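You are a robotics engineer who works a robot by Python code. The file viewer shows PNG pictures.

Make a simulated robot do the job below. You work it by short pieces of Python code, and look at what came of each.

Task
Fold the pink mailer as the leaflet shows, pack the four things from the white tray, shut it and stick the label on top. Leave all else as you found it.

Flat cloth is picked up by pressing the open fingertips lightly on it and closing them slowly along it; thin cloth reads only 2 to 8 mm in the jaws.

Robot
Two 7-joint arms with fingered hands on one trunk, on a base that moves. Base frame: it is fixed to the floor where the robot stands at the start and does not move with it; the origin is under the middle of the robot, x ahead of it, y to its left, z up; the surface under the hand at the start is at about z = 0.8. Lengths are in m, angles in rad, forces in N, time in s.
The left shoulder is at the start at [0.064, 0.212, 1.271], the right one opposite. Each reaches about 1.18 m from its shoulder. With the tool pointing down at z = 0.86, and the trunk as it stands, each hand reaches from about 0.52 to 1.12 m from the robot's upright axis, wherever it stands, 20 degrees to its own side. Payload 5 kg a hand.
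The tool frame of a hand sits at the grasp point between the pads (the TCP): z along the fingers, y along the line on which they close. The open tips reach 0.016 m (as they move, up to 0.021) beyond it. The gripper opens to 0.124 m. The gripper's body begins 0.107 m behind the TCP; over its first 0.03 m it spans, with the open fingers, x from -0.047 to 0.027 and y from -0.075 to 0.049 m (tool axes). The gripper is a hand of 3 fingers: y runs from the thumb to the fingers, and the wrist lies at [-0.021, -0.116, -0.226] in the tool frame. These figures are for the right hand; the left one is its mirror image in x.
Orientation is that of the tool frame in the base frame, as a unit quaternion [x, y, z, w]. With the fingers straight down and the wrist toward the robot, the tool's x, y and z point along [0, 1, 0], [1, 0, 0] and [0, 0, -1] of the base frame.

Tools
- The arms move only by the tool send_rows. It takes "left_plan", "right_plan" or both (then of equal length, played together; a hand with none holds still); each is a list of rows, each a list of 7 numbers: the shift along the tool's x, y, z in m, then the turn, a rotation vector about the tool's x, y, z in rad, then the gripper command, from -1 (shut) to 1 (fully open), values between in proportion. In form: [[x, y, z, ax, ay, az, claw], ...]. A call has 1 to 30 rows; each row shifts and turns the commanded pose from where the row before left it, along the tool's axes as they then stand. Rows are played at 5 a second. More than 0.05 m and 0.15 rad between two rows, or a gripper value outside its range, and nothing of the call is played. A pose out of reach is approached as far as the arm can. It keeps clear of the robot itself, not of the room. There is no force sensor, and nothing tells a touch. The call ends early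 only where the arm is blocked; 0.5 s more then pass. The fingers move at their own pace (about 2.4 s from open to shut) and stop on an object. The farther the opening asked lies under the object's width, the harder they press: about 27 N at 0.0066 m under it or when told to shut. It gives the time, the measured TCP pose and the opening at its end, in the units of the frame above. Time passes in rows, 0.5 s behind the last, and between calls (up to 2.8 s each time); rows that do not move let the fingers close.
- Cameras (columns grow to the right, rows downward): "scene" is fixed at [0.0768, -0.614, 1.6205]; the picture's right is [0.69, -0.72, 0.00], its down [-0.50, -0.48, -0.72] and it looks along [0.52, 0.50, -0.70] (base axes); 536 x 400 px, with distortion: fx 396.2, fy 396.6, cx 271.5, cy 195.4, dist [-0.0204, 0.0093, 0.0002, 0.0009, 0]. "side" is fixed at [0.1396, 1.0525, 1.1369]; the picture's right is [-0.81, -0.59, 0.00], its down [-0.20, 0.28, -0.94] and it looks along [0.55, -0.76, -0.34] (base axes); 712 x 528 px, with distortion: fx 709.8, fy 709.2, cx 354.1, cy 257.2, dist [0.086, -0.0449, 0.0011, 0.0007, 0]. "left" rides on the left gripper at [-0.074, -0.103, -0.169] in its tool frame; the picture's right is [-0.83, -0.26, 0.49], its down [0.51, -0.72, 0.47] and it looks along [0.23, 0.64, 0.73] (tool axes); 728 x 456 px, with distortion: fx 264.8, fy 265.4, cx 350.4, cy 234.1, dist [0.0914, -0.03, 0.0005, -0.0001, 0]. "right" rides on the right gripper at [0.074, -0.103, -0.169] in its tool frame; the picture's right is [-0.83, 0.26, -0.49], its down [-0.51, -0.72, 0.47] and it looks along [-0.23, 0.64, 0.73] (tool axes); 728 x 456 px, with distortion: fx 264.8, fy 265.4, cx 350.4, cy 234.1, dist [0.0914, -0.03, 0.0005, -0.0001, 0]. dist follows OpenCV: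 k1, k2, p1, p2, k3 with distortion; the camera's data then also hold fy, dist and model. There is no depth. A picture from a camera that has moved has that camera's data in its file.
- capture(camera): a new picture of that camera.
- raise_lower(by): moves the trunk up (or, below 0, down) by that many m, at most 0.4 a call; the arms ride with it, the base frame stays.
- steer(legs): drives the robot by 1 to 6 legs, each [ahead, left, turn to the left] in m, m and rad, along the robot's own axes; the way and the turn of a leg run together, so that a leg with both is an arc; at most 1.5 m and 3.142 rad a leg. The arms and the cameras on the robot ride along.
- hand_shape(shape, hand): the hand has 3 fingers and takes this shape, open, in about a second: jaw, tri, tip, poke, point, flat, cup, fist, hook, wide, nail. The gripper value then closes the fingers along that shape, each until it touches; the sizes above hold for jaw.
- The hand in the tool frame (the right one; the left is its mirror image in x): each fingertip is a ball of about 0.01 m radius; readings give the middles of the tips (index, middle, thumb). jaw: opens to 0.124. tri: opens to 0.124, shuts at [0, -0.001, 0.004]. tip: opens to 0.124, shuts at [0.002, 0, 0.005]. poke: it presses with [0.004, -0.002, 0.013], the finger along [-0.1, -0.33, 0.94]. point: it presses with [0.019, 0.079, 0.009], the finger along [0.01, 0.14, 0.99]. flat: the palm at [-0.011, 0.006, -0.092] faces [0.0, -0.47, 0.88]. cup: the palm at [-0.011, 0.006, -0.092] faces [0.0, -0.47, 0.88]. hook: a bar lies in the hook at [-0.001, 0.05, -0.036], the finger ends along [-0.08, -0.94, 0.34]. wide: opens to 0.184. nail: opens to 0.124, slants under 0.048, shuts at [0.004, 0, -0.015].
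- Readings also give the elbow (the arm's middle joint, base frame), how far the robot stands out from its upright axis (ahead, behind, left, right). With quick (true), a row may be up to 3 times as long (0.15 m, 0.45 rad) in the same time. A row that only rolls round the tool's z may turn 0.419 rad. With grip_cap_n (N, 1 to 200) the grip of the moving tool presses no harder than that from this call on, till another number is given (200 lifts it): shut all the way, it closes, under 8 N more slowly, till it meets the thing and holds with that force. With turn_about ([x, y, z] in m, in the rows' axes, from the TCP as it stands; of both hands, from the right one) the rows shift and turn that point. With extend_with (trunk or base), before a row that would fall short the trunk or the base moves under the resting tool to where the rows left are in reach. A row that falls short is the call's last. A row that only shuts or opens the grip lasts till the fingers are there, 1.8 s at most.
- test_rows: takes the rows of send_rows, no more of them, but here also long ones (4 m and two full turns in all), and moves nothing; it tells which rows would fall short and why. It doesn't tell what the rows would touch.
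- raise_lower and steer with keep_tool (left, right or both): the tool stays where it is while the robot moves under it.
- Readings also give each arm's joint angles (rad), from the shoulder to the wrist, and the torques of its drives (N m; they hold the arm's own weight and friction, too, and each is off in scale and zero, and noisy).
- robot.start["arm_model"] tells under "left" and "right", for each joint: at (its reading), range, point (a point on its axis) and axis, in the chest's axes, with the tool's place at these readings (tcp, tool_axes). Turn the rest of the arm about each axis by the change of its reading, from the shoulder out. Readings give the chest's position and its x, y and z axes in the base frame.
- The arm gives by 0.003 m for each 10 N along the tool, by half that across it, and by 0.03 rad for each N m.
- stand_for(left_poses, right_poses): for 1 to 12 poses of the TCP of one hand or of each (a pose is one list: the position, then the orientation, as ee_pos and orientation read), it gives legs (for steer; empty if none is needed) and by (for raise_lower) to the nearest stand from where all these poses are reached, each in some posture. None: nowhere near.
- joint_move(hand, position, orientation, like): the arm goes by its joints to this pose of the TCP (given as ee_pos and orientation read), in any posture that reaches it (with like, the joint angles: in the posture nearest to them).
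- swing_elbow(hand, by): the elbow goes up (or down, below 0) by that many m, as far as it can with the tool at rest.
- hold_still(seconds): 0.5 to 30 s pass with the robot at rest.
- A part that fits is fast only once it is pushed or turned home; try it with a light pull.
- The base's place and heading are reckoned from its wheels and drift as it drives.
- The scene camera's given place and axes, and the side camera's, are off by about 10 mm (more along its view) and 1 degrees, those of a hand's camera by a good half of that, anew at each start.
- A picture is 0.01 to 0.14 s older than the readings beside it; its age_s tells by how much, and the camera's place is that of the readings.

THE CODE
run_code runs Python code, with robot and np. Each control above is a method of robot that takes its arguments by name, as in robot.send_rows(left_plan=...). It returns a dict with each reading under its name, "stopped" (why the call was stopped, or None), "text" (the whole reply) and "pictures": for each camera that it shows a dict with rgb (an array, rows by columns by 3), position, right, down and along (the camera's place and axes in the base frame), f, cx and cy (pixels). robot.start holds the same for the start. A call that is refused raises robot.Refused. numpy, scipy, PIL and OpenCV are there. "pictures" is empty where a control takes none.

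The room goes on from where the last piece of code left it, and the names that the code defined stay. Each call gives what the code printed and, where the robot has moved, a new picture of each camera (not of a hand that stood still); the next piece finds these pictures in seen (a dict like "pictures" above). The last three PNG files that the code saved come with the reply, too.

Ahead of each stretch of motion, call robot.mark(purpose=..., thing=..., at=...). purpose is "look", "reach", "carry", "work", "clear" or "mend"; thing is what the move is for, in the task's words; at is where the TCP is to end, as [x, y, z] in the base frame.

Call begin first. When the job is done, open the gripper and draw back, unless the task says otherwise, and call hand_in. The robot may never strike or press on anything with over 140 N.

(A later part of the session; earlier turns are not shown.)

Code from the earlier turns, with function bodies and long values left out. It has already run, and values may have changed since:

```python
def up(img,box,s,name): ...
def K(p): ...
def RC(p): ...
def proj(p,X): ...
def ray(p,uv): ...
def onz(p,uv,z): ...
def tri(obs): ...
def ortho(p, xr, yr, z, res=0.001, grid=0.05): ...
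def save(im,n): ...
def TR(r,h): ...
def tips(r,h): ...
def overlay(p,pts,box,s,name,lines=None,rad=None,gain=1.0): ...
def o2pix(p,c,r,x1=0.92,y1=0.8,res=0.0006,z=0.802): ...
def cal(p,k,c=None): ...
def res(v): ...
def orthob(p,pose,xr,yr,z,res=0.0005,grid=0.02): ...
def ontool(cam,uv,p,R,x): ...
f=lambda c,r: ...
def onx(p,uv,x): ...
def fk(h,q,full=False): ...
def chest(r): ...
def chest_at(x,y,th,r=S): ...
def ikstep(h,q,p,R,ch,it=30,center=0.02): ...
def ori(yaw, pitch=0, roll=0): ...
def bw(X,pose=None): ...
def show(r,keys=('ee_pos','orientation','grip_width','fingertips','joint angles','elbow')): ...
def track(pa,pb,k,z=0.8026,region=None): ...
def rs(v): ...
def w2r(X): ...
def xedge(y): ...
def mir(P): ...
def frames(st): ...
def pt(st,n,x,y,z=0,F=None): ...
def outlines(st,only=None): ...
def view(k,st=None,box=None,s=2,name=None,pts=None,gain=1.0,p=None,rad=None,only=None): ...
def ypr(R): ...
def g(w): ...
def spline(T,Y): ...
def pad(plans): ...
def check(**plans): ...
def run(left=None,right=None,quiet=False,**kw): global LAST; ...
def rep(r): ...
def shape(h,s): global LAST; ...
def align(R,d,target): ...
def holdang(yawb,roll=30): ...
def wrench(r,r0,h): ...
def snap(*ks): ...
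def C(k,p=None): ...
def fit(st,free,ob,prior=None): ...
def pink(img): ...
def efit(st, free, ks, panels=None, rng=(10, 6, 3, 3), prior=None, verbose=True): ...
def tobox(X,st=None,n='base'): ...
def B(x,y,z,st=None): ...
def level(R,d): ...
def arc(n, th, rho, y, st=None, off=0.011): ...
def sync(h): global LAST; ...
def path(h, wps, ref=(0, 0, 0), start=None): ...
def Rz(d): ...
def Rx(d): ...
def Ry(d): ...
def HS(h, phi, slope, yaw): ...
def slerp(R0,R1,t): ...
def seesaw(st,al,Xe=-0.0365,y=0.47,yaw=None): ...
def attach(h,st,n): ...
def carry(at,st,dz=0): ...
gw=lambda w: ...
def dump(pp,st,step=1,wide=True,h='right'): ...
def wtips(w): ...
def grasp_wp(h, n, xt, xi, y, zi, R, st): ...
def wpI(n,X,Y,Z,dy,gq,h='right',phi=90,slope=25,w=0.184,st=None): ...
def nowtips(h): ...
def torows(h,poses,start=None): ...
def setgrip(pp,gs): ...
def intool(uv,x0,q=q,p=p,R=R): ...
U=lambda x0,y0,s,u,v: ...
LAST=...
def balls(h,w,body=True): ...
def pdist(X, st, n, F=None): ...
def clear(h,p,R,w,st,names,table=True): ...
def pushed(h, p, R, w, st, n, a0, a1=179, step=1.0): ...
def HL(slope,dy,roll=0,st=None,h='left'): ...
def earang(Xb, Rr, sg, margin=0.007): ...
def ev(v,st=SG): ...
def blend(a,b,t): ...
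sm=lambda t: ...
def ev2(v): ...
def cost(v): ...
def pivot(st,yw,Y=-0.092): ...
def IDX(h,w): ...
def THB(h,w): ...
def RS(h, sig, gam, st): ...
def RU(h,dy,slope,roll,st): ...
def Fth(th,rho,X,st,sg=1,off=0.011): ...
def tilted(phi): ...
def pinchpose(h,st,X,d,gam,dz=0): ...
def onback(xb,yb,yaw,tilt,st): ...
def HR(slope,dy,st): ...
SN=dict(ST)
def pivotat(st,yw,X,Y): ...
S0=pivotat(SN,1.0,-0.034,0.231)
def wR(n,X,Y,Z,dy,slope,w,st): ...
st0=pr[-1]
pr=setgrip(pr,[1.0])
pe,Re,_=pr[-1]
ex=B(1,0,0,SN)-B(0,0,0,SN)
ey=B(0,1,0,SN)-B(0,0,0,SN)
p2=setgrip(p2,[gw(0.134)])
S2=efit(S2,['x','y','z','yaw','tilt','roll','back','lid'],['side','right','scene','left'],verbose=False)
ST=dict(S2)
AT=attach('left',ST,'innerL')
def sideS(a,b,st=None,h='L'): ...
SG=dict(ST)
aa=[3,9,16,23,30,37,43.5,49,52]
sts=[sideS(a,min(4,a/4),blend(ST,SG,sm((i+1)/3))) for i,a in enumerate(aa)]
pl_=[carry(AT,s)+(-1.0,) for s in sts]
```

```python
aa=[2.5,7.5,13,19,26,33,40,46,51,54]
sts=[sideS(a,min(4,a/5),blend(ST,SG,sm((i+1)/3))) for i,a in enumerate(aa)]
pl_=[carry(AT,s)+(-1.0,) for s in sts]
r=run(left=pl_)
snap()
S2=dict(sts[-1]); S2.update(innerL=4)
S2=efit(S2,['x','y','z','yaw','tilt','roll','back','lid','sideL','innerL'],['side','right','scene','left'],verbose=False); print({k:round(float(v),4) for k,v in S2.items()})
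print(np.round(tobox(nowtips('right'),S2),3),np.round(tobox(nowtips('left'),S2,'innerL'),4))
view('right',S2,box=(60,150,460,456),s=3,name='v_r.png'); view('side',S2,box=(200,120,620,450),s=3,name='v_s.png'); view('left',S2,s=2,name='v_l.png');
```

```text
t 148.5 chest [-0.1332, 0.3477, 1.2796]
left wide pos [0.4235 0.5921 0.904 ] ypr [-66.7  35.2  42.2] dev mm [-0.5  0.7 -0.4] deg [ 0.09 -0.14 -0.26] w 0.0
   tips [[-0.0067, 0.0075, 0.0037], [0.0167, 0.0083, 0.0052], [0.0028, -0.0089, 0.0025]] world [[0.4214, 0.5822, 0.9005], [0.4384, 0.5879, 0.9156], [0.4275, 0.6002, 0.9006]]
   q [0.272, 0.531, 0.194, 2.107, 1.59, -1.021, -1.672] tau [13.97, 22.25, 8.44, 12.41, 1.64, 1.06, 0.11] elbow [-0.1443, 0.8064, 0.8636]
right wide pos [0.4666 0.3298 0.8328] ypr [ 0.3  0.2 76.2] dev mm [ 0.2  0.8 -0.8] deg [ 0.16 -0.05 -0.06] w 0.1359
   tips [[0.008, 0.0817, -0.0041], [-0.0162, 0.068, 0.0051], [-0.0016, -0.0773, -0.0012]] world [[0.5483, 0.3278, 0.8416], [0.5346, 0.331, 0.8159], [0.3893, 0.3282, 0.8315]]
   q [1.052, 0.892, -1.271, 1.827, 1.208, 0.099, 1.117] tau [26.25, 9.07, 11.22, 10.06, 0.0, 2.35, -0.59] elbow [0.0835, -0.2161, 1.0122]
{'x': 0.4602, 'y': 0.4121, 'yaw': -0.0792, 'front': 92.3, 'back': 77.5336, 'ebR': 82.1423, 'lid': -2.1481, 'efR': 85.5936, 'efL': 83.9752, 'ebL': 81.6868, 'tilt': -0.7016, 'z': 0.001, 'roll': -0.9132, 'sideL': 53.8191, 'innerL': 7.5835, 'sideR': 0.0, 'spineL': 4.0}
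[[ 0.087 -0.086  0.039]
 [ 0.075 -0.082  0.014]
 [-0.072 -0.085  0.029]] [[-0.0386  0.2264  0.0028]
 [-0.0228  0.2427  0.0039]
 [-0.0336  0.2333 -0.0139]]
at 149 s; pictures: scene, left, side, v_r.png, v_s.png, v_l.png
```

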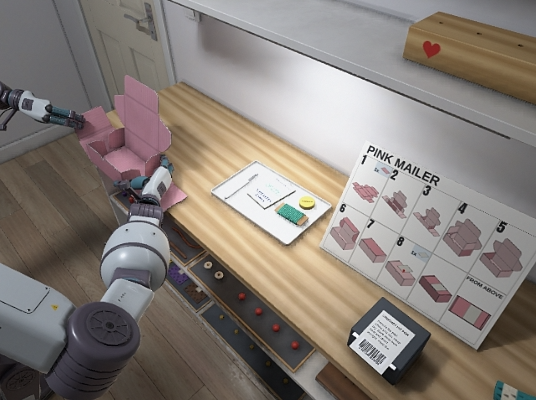

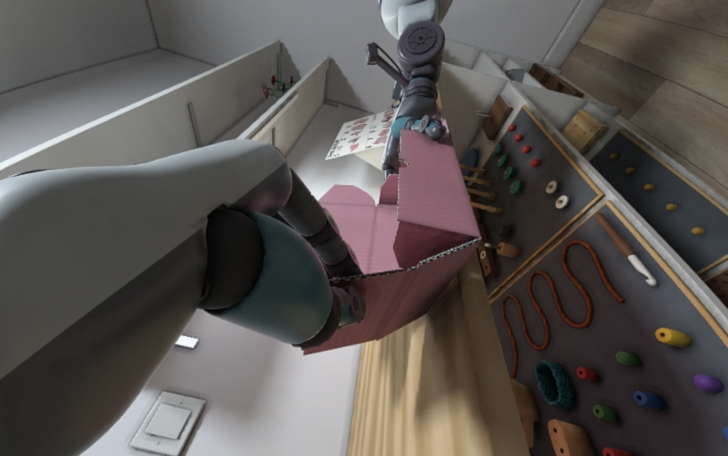

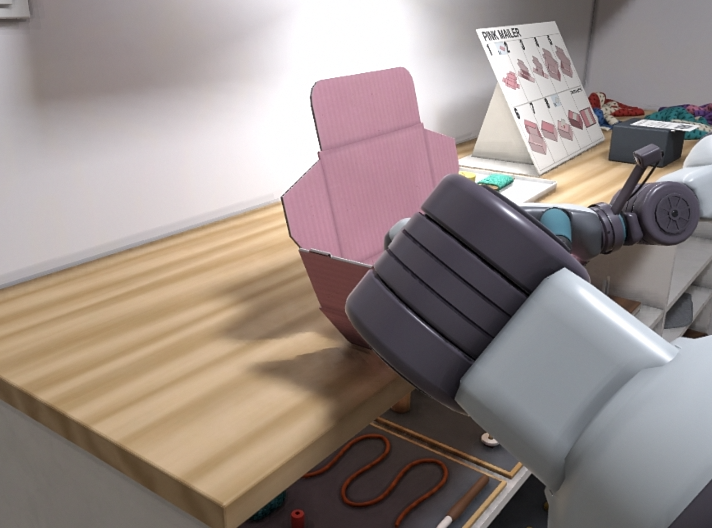

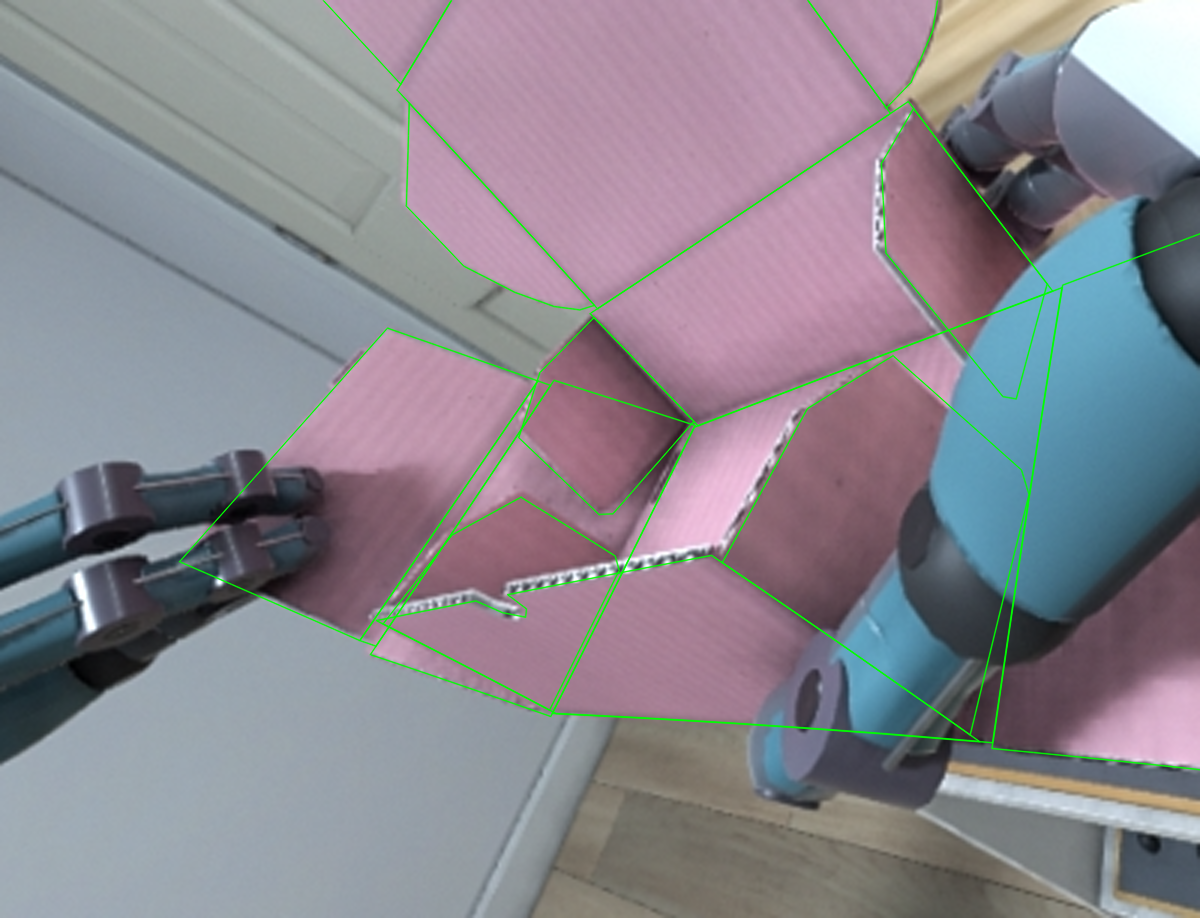

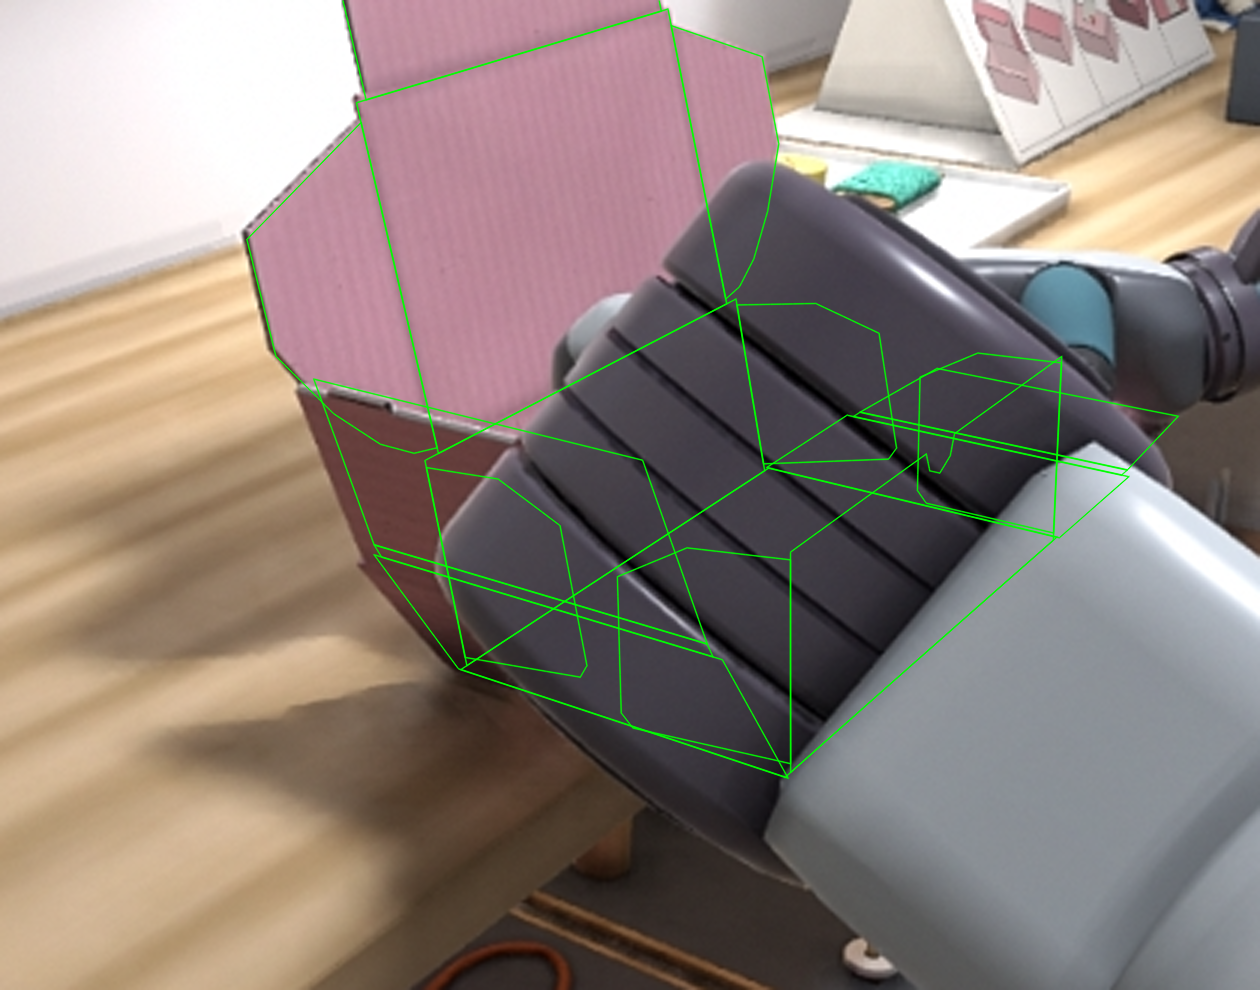

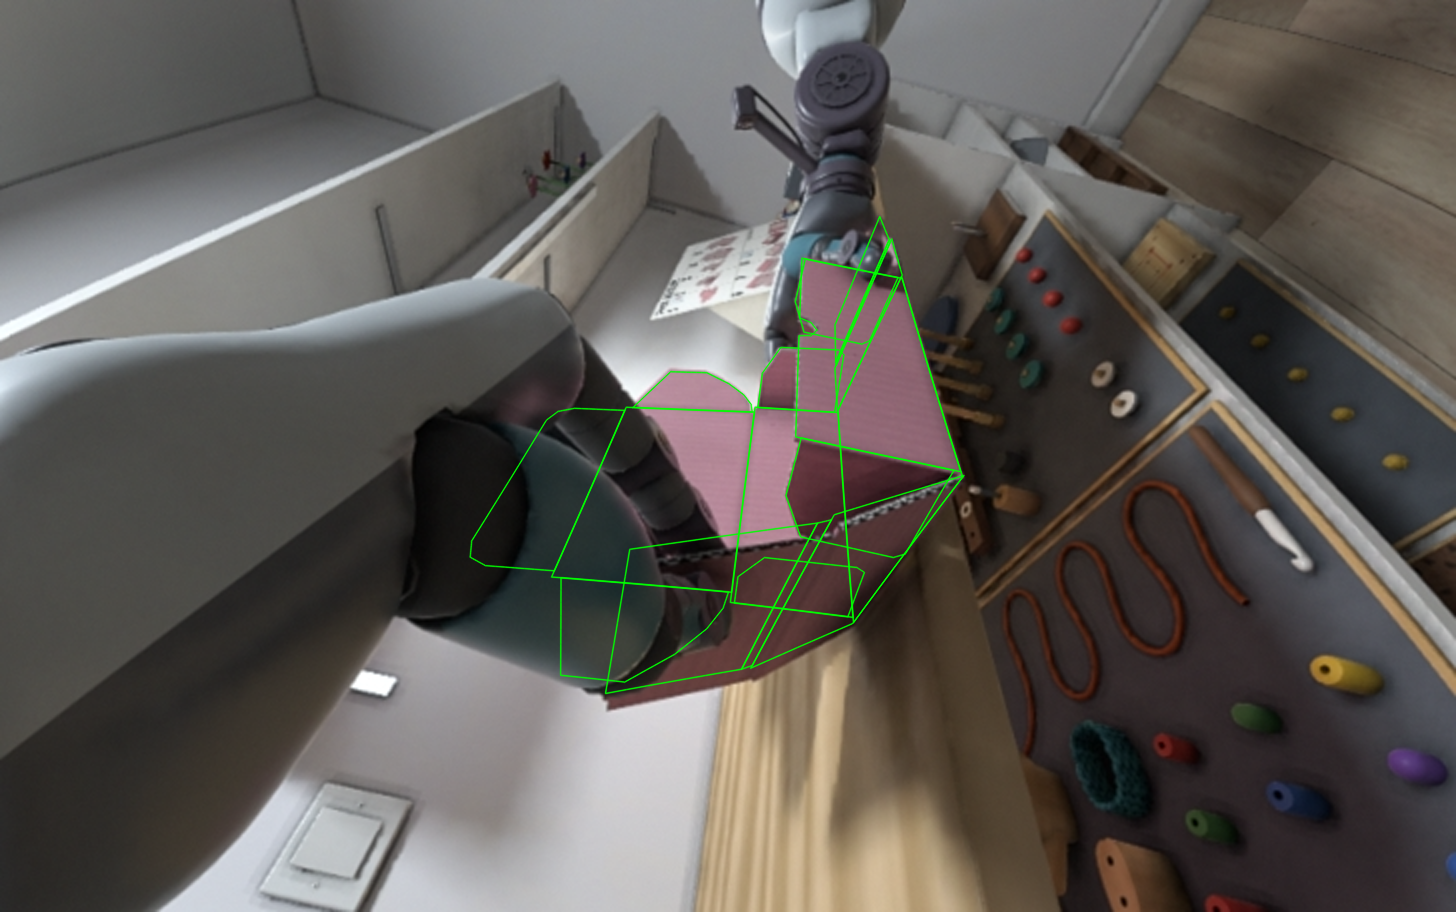

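```python
S3=dict(S2); S3.update(z=0,roll=0,tilt=0,sideL=52,spineL=4,innerL=6)
ob=[('right','innerL',0.0557,0.2587,U(60,150,3,388,329)),('right','sideL',-0.0625,0.181,U(60,150,3,371,655)),('right','base',-0.0615,0.108,U(60,150,3,550,714)),('right','base',0.0615,0.1045,U(60,150,3,696,425)),('right','back',0.135,0.1045,U(60,150,3,592,316)),
    ('right','back',0.135,-0.1045,U(60,150,3,911,101)),('right','front',-0.135,-0.1045,U(60,150,3,722,548)),('right','front',-0.135,0.1045,U(60,150,3,372,614)),
    ('side','innerL',0.0557,0.2587,U(200,120,3,299,389)),('side','sideL',0.0625,0.181,U(200,120,3,359,566)),('side','dustL',0.2245,0.161,U(200,120,3,244,234)),
    ('left','innerL',0.0557,0.2587,U(0,0,2,608,710)),('left','sideL',-0.0625,0.181,U(0,0,2,840,526)),('left','base',-0.0615,0.108,U(0,0,2,958,477)),('left','front',-0.135,0.1045,U(0,0,2,799,438)),('left','front',-0.135,-0.1045,U(0,0,2,803,259))]
S3=fit(S3,['x','y','z','yaw','roll','back','front','sideL','innerL'],ob)
print(np.round(tobox(nowtips('right'),S3),3),np.round(tobox(nowtips('left'),S3,'innerL'),4))
```

```text
{'x': 0.4616, 'y': 0.4131, 'z': 0.0009, 'yaw': 0.0691, 'roll': -0.3861, 'back': 76.5958, 'front': 92.6317, 'sideL': 49.0131, 'innerL': 10.4781} res [-0.3, 2.2, 1.1, 0.5, 0.4, -1.8, -0.7, -1.2, -1.6, -2.1, -0.8, -0.6, 0.1, 0.7, 1.9, 0.7, 0.3, 1.7, 1.3, -0.8, -0.1, -0.9, -0.9, -0.7, 0.8, -0.0, 0.8, 1.2, -2.5, 0.2, 0.0, 0.9]
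[[ 0.086 -0.086  0.039]
 [ 0.073 -0.083  0.014]
 [-0.074 -0.085  0.03 ]] [[-0.0384  0.2268  0.0101]
 [-0.0224  0.2429  0.0116]
 [-0.0334  0.2341 -0.0064]]
at 149 s; pictures: scene, side
```

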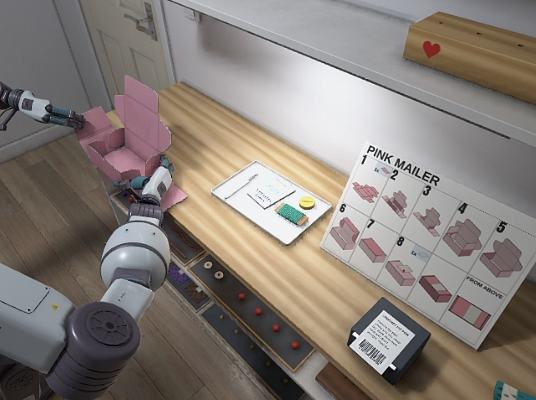

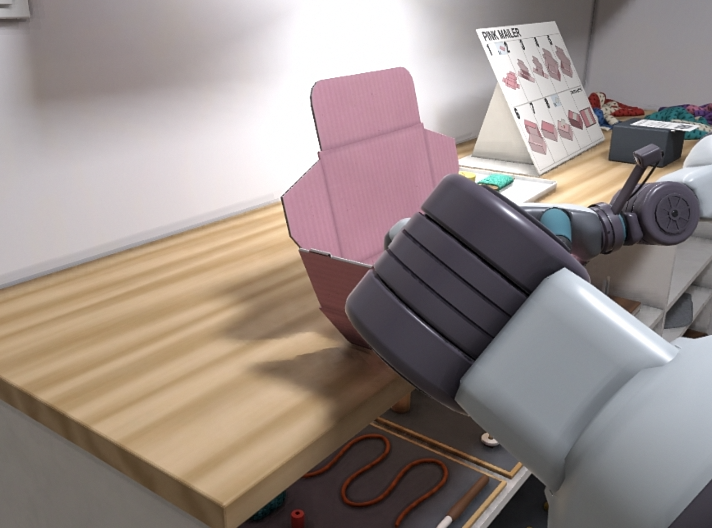

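```python
ST=dict(S3); ST.update(z=0,roll=0,spineL=7,innerL=7.5); SG=dict(ST)
AT=attach('left',ST,'innerL')
WS=0.034; TT=THB('left',WS); II=IDX('left',WS)
stsA=[sideS(a,b) for a,b in[(53,7),(60,6.5),(67,6),(72,5.5)]]
pA=[carry(AT,s)+(-1.0,) for s in stsA]
def TP(a,b,d,X=-0.033,off=0.0105,h='L'): return pt(sideS(a,b,h=h),'inner'+h,X,(1 if h=='L' else -1)*(0.1875+d),-off)
wp=[(3,TP(76,4.5,0.0455),RS('left',74,45,SG)),(3,TP(83,4,0.044),RS('left',52,45,SG)),(4,TP(89,3,0.040),RS('left',20,43,SG)),(4,TP(90,1.5,0.028),RS('left',-9,40,SG))]
# start of the thumb's path: the pose as it will be with the hand open
pB=path('left',wp,TT,start=(pA[-1][0],pA[-1][1],gw(WS))); pB=setgrip(pB,[gw(WS)])
pA[-1]=(pA[-1][0],pA[-1][1],gw(WS))
P,Rr,Nn=balls('left',WS,True); th=np.array([n[0]=='t' for n in Nn])
for i,(p,R,_) in enumerate(pB):
    X=p+P@R.T
    for u in np.arange(50,130,0.5):
        s=sideS(min(u,91),4*min(1,max(0.3,tobox(p+R@TT,SG)[2]/0.04-2.1))+max(0,u-91)/2)
        if (pdist(X[th],s,'innerL')[0]-Rr[th]+0.001).min()>0 and tobox(p+R@TT,s,'innerL')[2]<0: break
    d=pdist(X[~th],s,'innerL')[0]-Rr[~th]
    print(i,u,'thumb',np.round(tobox(p+R@TT,s,'innerL'),3),'index',np.round(tobox(p+R@II,s,'innerL'),3),'gap',round(d.min(),4),Nn[~th][d.argmin()],clear('left',p,R,WS,s,['front','efL','dustL']))
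check(left=pA+pB)
```

```text
0 69.5 thumb [-0.034  0.235 -0.01 ] index [-0.039  0.223  0.043] gap 0.0322 i2 {'front': (0.0379, 'i2'), 'efL': (0.0387, 'i2'), 'dustL': (0.1039, 'm2'), 'table': (0.1105, 't2')}
1 73.5 thumb [-0.033  0.234 -0.011] index [-0.038  0.229  0.043] gap 0.0321 m2 {'front': (0.0432, 'i2'), 'efL': (0.0452, 'i2'), 'dustL': (0.104, 'm2'), 'table': (0.1122, 't2')}
2 76.5 thumb [-0.033  0.233 -0.01 ] index [-0.038  0.236  0.044] gap 0.0305 m2 {'front': (0.0485, 'i2'), 'efL': (0.052, 't2'), 'dustL': (0.1048, 'm2'), 'table': (0.1135, 't2')}
3 79.0 thumb [-0.033  0.232 -0.01 ] index [-0.038  0.243  0.043] gap 0.0269 m2 {'front': (0.0521, 't2'), 'efL': (0.0498, 't2'), 'dustL': (0.1064, 'm2'), 'table': (0.1142, 't2')}
4 81.5 thumb [-0.033  0.232 -0.011] index [-0.038  0.252  0.04 ] gap 0.0217 m2 {'front': (0.0503, 't2'), 'efL': (0.0482, 't2'), 'dustL': (0.1083, 'm2'), 'table': (0.1147, 't2')}
5 83.0 thumb [-0.033  0.232 -0.01 ] index [-0.038  0.26   0.036] gap 0.0187 m2 {'front': (0.0489, 't2'), 'efL': (0.0469, 't2'), 'dustL': (0.1097, 'm2'), 'table': (0.1149, 't2')}
6 85.0 thumb [-0.033  0.231 -0.011] index [-0.038  0.267  0.03 ] gap 0.0153 m2 {'front': (0.0474, 't2'), 'efL': (0.0455, 't2'), 'dustL': (0.1098, 't2'), 'table': (0.1147, 't2')}
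7 86.5 thumb [-0.033  0.23  -0.01 ] index [-0.038  0.272  0.024] gap 0.0137 m2 {'front': (0.0458, 't2'), 'efL': (0.044, 't2'), 'dustL': (0.1097, 't2'), 'table': (0.1141, 't2')}
8 88.0 thumb [-0.033  0.229 -0.011] index [-0.038  0.276  0.016] gap 0.0131 m2 {'front': (0.044, 't2'), 'efL': (0.0426, 't2'), 'dustL': (0.1094, 't2'), 'table': (0.1132, 't2')}
9 88.5 thumb [-0.033  0.227 -0.01 ] index [-0.038  0.278  0.01 ] gap 0.0112 i2 {'front': (0.042, 't2'), 'efL': (0.0413, 't2'), 'dustL': (0.1091, 't2'), 'table': (0.1122, 't2')}
10 89.0 thumb [-0.033  0.225 -0.011] index [-0.038  0.278  0.001] gap 0.0088 i2 {'front': (0.0387, 't2'), 'efL': (0.0387, 't2'), 'dustL': (0.1085, 't2'), 'table': (0.109, 't2')}
11 89.5 thumb [-0.033  0.221 -0.011] index [-0.038  0.275 -0.007] gap 0.0075 i2 {'front': (0.0339, 't2'), 'efL': (0.0342, 't2'), 'dustL': (0.1075, 't2'), 'table': (0.1026, 't1')}
12 89.5 thumb [-0.033  0.217 -0.011] index [-0.039  0.272 -0.013] gap 0.0077 i2 {'front': (0.0296, 't2'), 'efL': (0.0296, 't2'), 'dustL': (0.1065, 't2'), 'table': (0.0963, 't1')}
13 89.5 thumb [-0.033  0.215 -0.011] index [-0.039  0.269 -0.017] gap 0.0088 i2 {'front': (0.0272, 't1'), 'efL': (0.027, 't2'), 'dustL': (0.1059, 't2'), 'table': (0.0921, 't1')}
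left rows 18 max step 0.014 turn 0.155 ik err 0.0000 margin 0.24 elbow [-0.12  0.55  0.79] q [ 0.35 -0.05  0.36  1.74  2.34 -1.2  -1.68]
every row is in reach
left fingertips at the last pose, as now bent (base frame): [[0.425, 0.532, 0.945], [0.443, 0.545, 0.942], [0.43, 0.535, 0.927]]
at 149 s; pictures: scene, side
```

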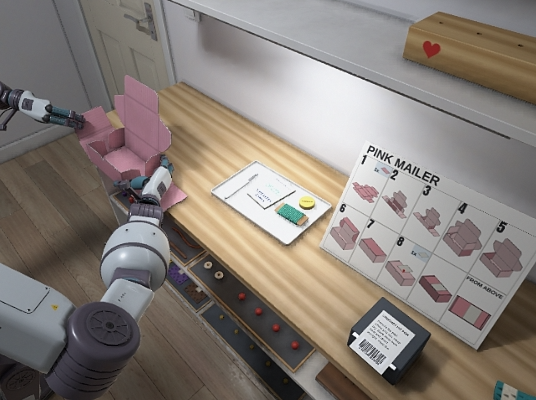

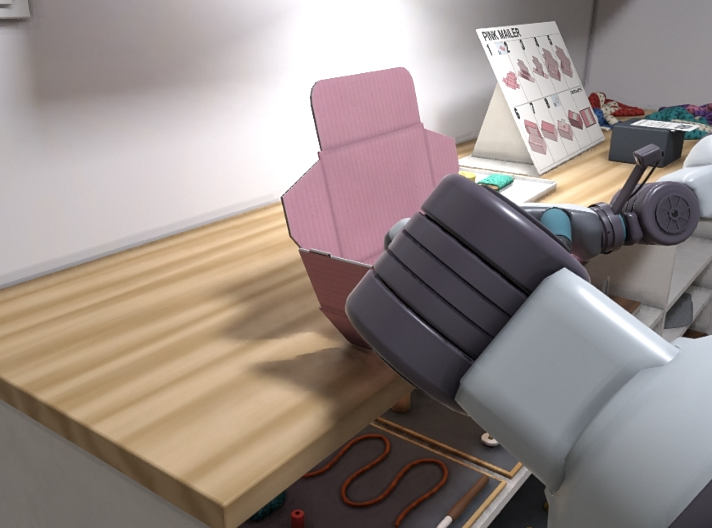

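```python
wp=[(3,TP(76,4.5,0.0455),RS('left',74,45,SG)),(3,TP(83,4,0.0445),RS('left',53,45,SG))]
pB=setgrip(path('left',wp,TT,start=(pA[-1][0],pA[-1][1],gw(WS))),[gw(WS)])
r=run(left=pA+pB)
snap()
S2=sideS(83,4)
S2=efit(S2,['x','y','z','yaw','roll','back','lid','sideL','innerL'],['side','right','scene','left'],verbose=False); print({k:round(float(v),4) for k,v in S2.items()})
print(np.round(tobox(nowtips('right'),S2),3),np.round(tobox(nowtips('left'),S2,'innerL'),4))
view('right',S2,box=(60,150,460,456),s=3,name='v_r.png'); view('left',S2,s=2,name='v_l.png');
```

```text
Traceback (most recent call last):
  File "code98", line 3, in <module>
    r=run(left=pA+pB)
  File "code11", line 49, in run
    assert np.linalg.norm(rows[:,:3],axis=1).max()<0.05 and np.linalg.norm(rows[:,3:6],axis=1).max()<0.15,(h,np.linalg.norm(rows[:,:3],axis=1).max(),np.linalg.norm(rows[:,3:6],axis=1).max())
           ^^^^^^^^^^^^^^^^^^^^^^^^^^^^^^^^^^^^^^^^^^^^^^^^^^^^^^^^^^^^^^^^^^^^^^^^^^^^^^^^^^^^^^^^^^^^^^
AssertionError: ('left', np.float64(0.014419286186464476), np.float64(0.1507327896107037))
at 149 s; pictures: none, as the robot has not moved
```

```python
import inspect
snap()
view('scene',ST,box=(0,0,300,220),s=4,name='a.png')
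view('left',ST,s=2,name='b.png')
view('right',ST,s=2,name='c.png')
for p,R,gr in pA: print(np.round(p,4),np.round(ypr(R),1),gr)
pB=path('left',[(3,TP(76,4.5,0.0455),RS('left',74,45,SG)),(4,TP(83,4,0.0445),RS('left',53,45,SG))],ref=TT,start=pA[-1])
check(left=pA+pB)
rep(LAST)
```

```text
[0.424  0.5844 0.9089] [-69.4  30.8  43.3] -1.0
[0.4241 0.5717 0.9156] [-75.   22.9  45.2] -1.0
[0.4241 0.5582 0.9208] [-81.   14.4  46.4] -1.0
[0.4241 0.5486 0.9235] [-85.2   8.7  46.9] -0.6304347826086956
left rows 11 max step 0.014 turn 0.113 ik err 0.0000 margin 0.24 elbow [-0.12  0.79  0.85] q [ 0.31  0.5   0.09  2.16  1.61 -0.89 -1.5 ]
every row is in reach
left fingertips at the last pose, as now bent (base frame): [[0.425, 0.509, 0.942], [0.442, 0.519, 0.955], [0.43, 0.527, 0.937]]
t 148.5 chest [-0.1332, 0.3477, 1.2796]
left wide pos [0.4235 0.5921 0.904 ] ypr [-66.7  35.2  42.2] dev mm [-0.5  0.7 -0.4] deg [ 0.09 -0.14 -0.26] w 0.0
   tips [[-0.0067, 0.0075, 0.0037], [0.0167, 0.0083, 0.0052], [0.0028, -0.0089, 0.0025]] world [[0.4214, 0.5822, 0.9005], [0.4384, 0.5879, 0.9156], [0.4275, 0.6002, 0.9006]]
   q [0.272, 0.531, 0.194, 2.107, 1.59, -1.021, -1.672] tau [13.97, 22.25, 8.44, 12.41, 1.64, 1.06, 0.11] elbow [-0.1443, 0.8064, 0.8636]
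right wide pos [0.4666 0.3298 0.8328] ypr [ 0.3  0.2 76.2] dev mm [ 0.2  0.8 -0.8] deg [ 0.16 -0.05 -0.06] w 0.1359
   tips [[0.008, 0.0817, -0.0041], [-0.0162, 0.068, 0.0051], [-0.0016, -0.0773, -0.0012]] world [[0.5483, 0.3278, 0.8416], [0.5346, 0.331, 0.8159], [0.3893, 0.3282, 0.8315]]
   q [1.052, 0.892, -1.271, 1.827, 1.208, 0.099, 1.117] tau [26.25, 9.07, 11.22, 10.06, 0.0, 2.35, -0.59] elbow [0.0835, -0.2161, 1.0122]
at 149 s; pictures: scene, side, a.png, b.png, c.png
```

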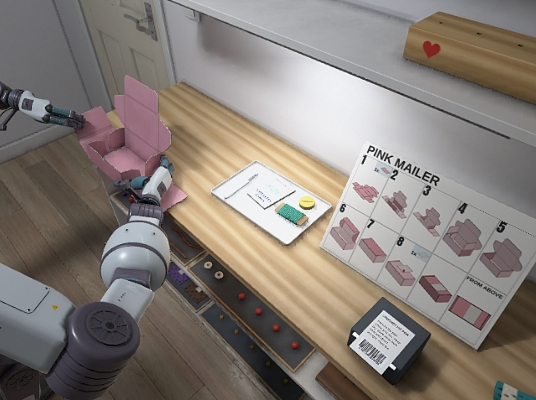

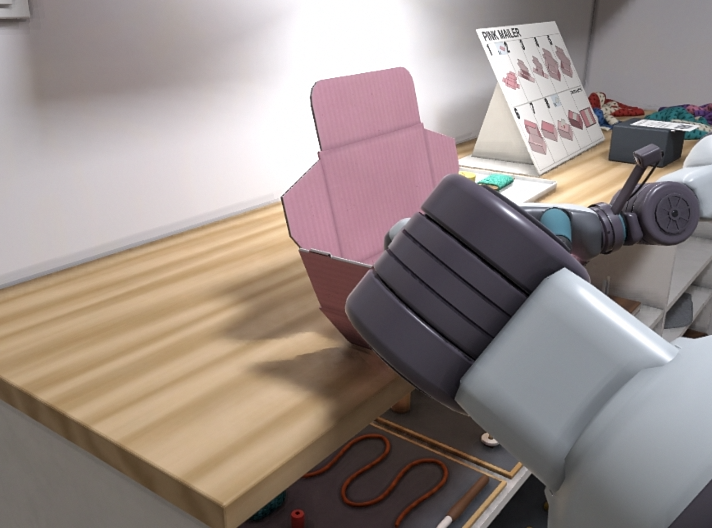

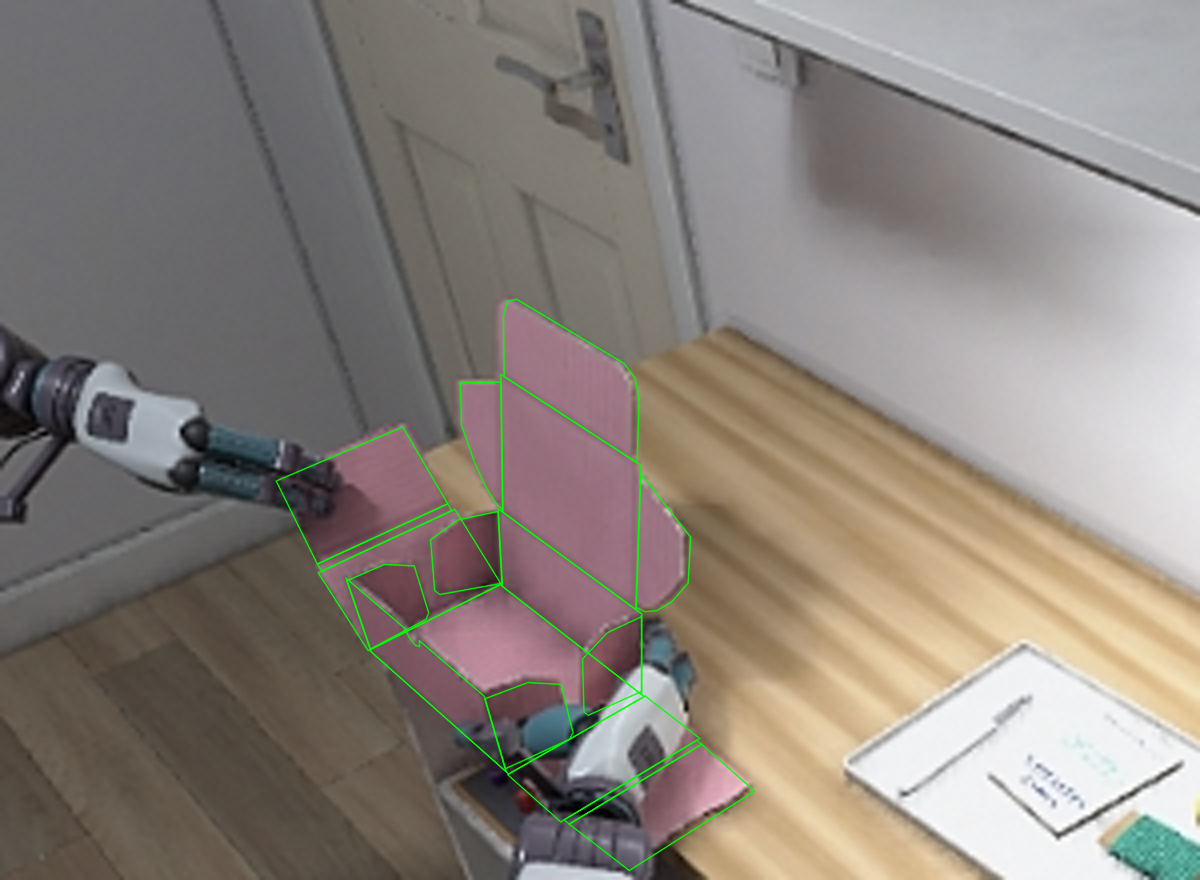

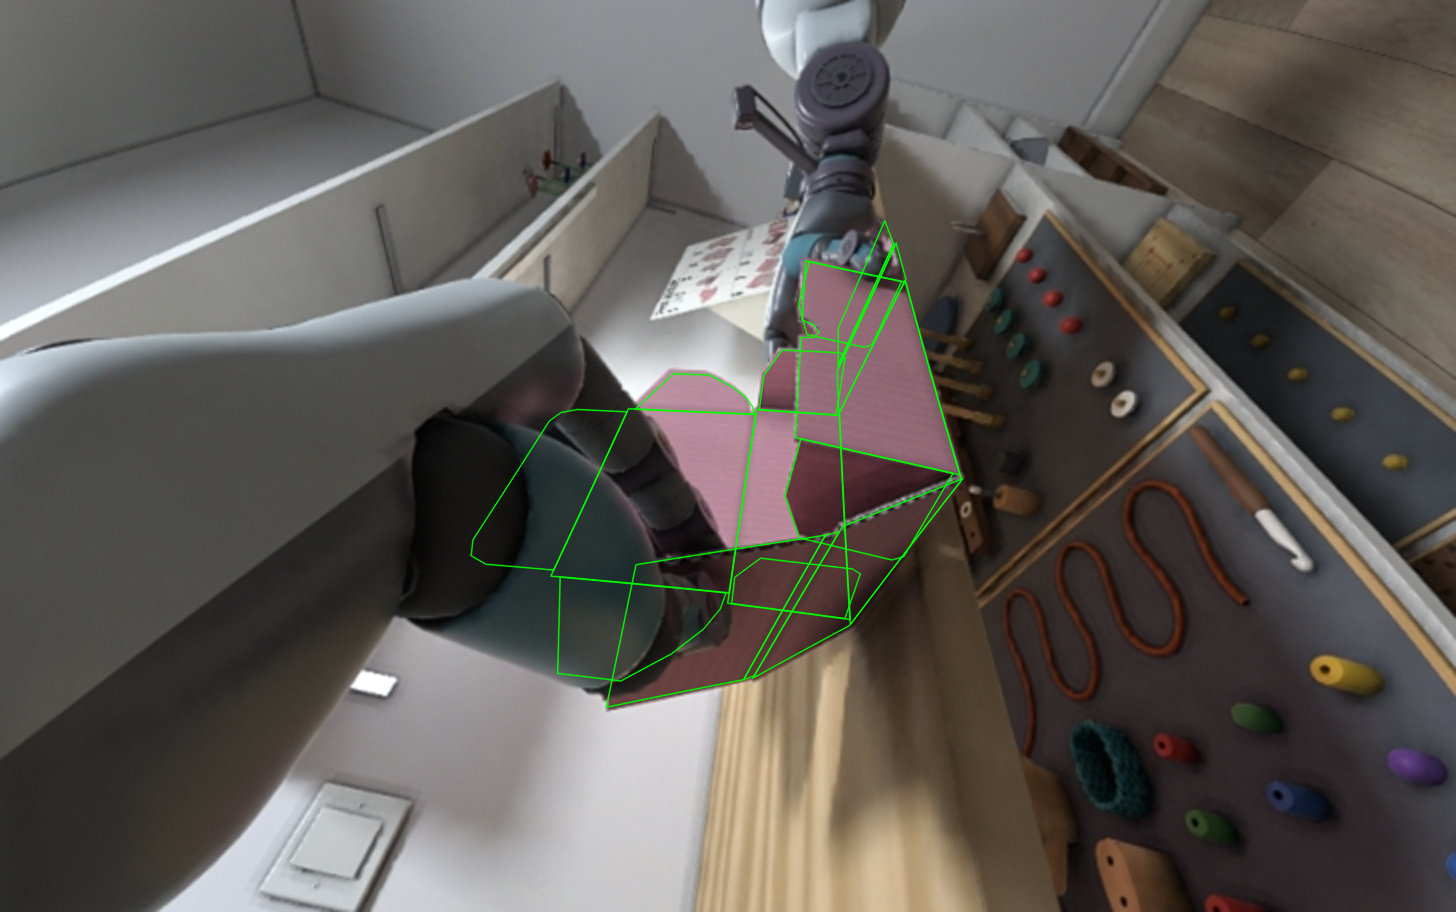

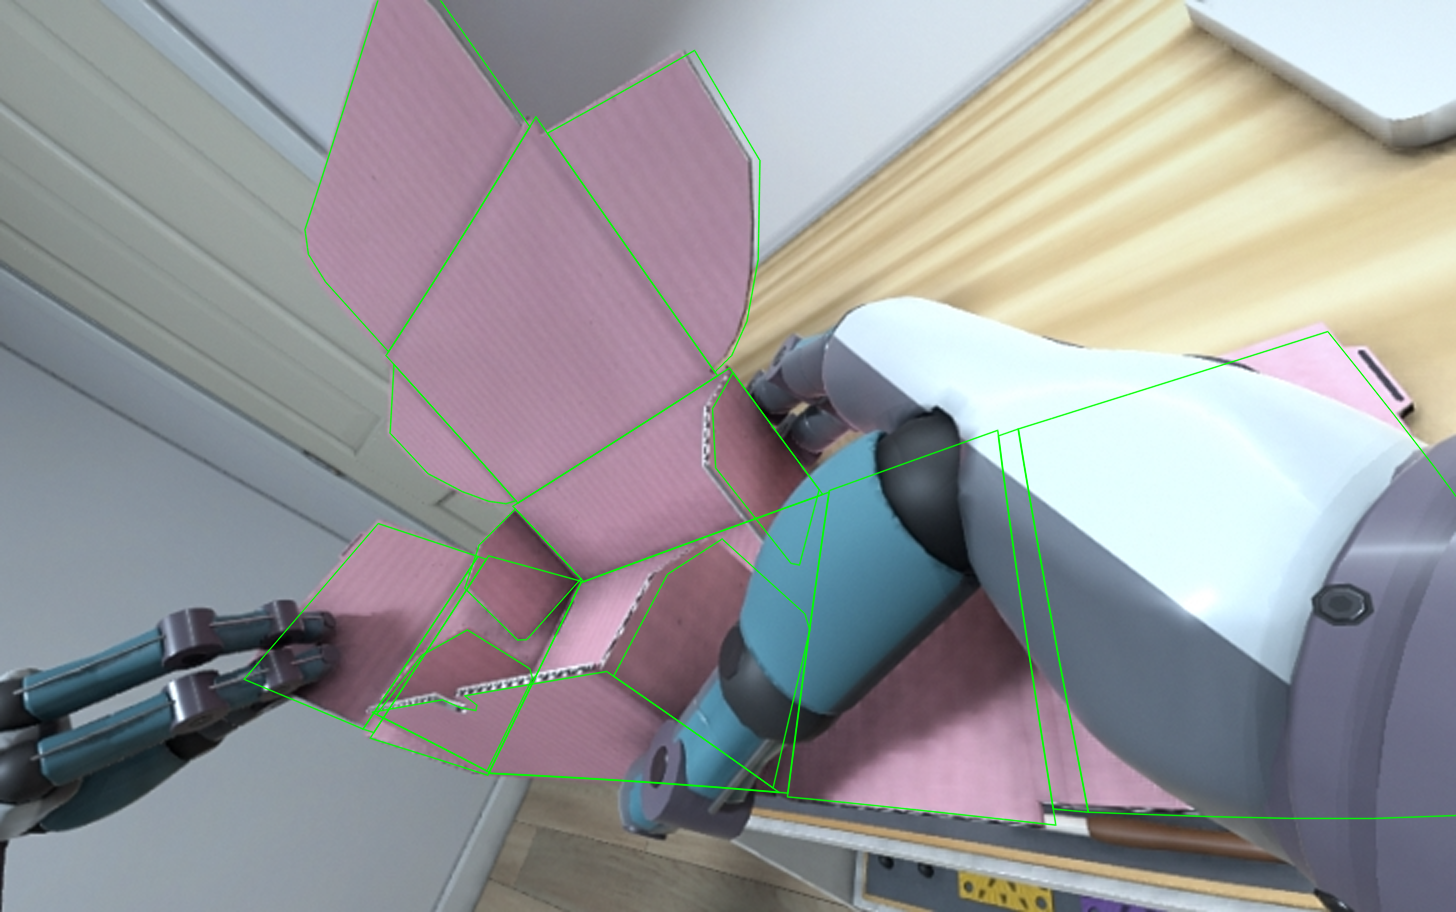

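```python
robot.mark(purpose='work',thing='left side wall of the pink mailer',at=[float(v) for v in pB[-1][0]])
r=run(left=pA+pB)
snap()
ST=dict(SG); ST.update(sideL=83,spineL=4,innerL=4)
view('scene',ST,box=(0,0,300,220),s=4,name='a.png')
view('left',ST,s=2,name='b.png')
view('right',ST,s=2,name='c.png')
```

```text
t 151.9 chest [-0.1332, 0.3476, 1.2796]
left wide pos [0.4258 0.5205 0.9424] ypr [-59.3  46.4  34.4] dev mm [-0.2  1.  -1. ] deg [ 0.29  0.11 -0.17] w 0.0321
   tips [[-0.008, 0.0268, 0.0052], [0.0155, 0.0257, 0.0045], [0.0004, -0.027, 0.0041]] world [[0.4238, 0.4934, 0.9509], [0.44, 0.5045, 0.964], [0.429, 0.5406, 0.9242]]
   q [0.323, 0.45, 0.119, 2.157, 1.578, -0.953, -1.497] tau [14.14, 19.4, 7.02, 13.67, 1.63, 1.4, 0.19] elbow [-0.1246, 0.7706, 0.8395]
right wide pos [0.4662 0.33   0.8328] ypr [-0.5 -0.5 76.2] dev mm [-0.2  1.  -0.8] deg [ 0.22  0.11 -0.14] w 0.1356
   tips [[0.0093, 0.0804, -0.0034], [-0.0162, 0.068, 0.0051], [-0.0005, -0.0765, -0.0006]] world [[0.5466, 0.3289, 0.8425], [0.5342, 0.3311, 0.8157], [0.3897, 0.3293, 0.8326]]
   q [1.052, 0.892, -1.269, 1.829, 1.21, 0.098, 1.117] tau [26.49, 9.64, 11.18, 10.68, -0.03, 2.34, -0.64] elbow [0.0835, -0.2161, 1.0122]
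at 152 s; pictures: scene, left, side, a.png, b.png, c.png
```

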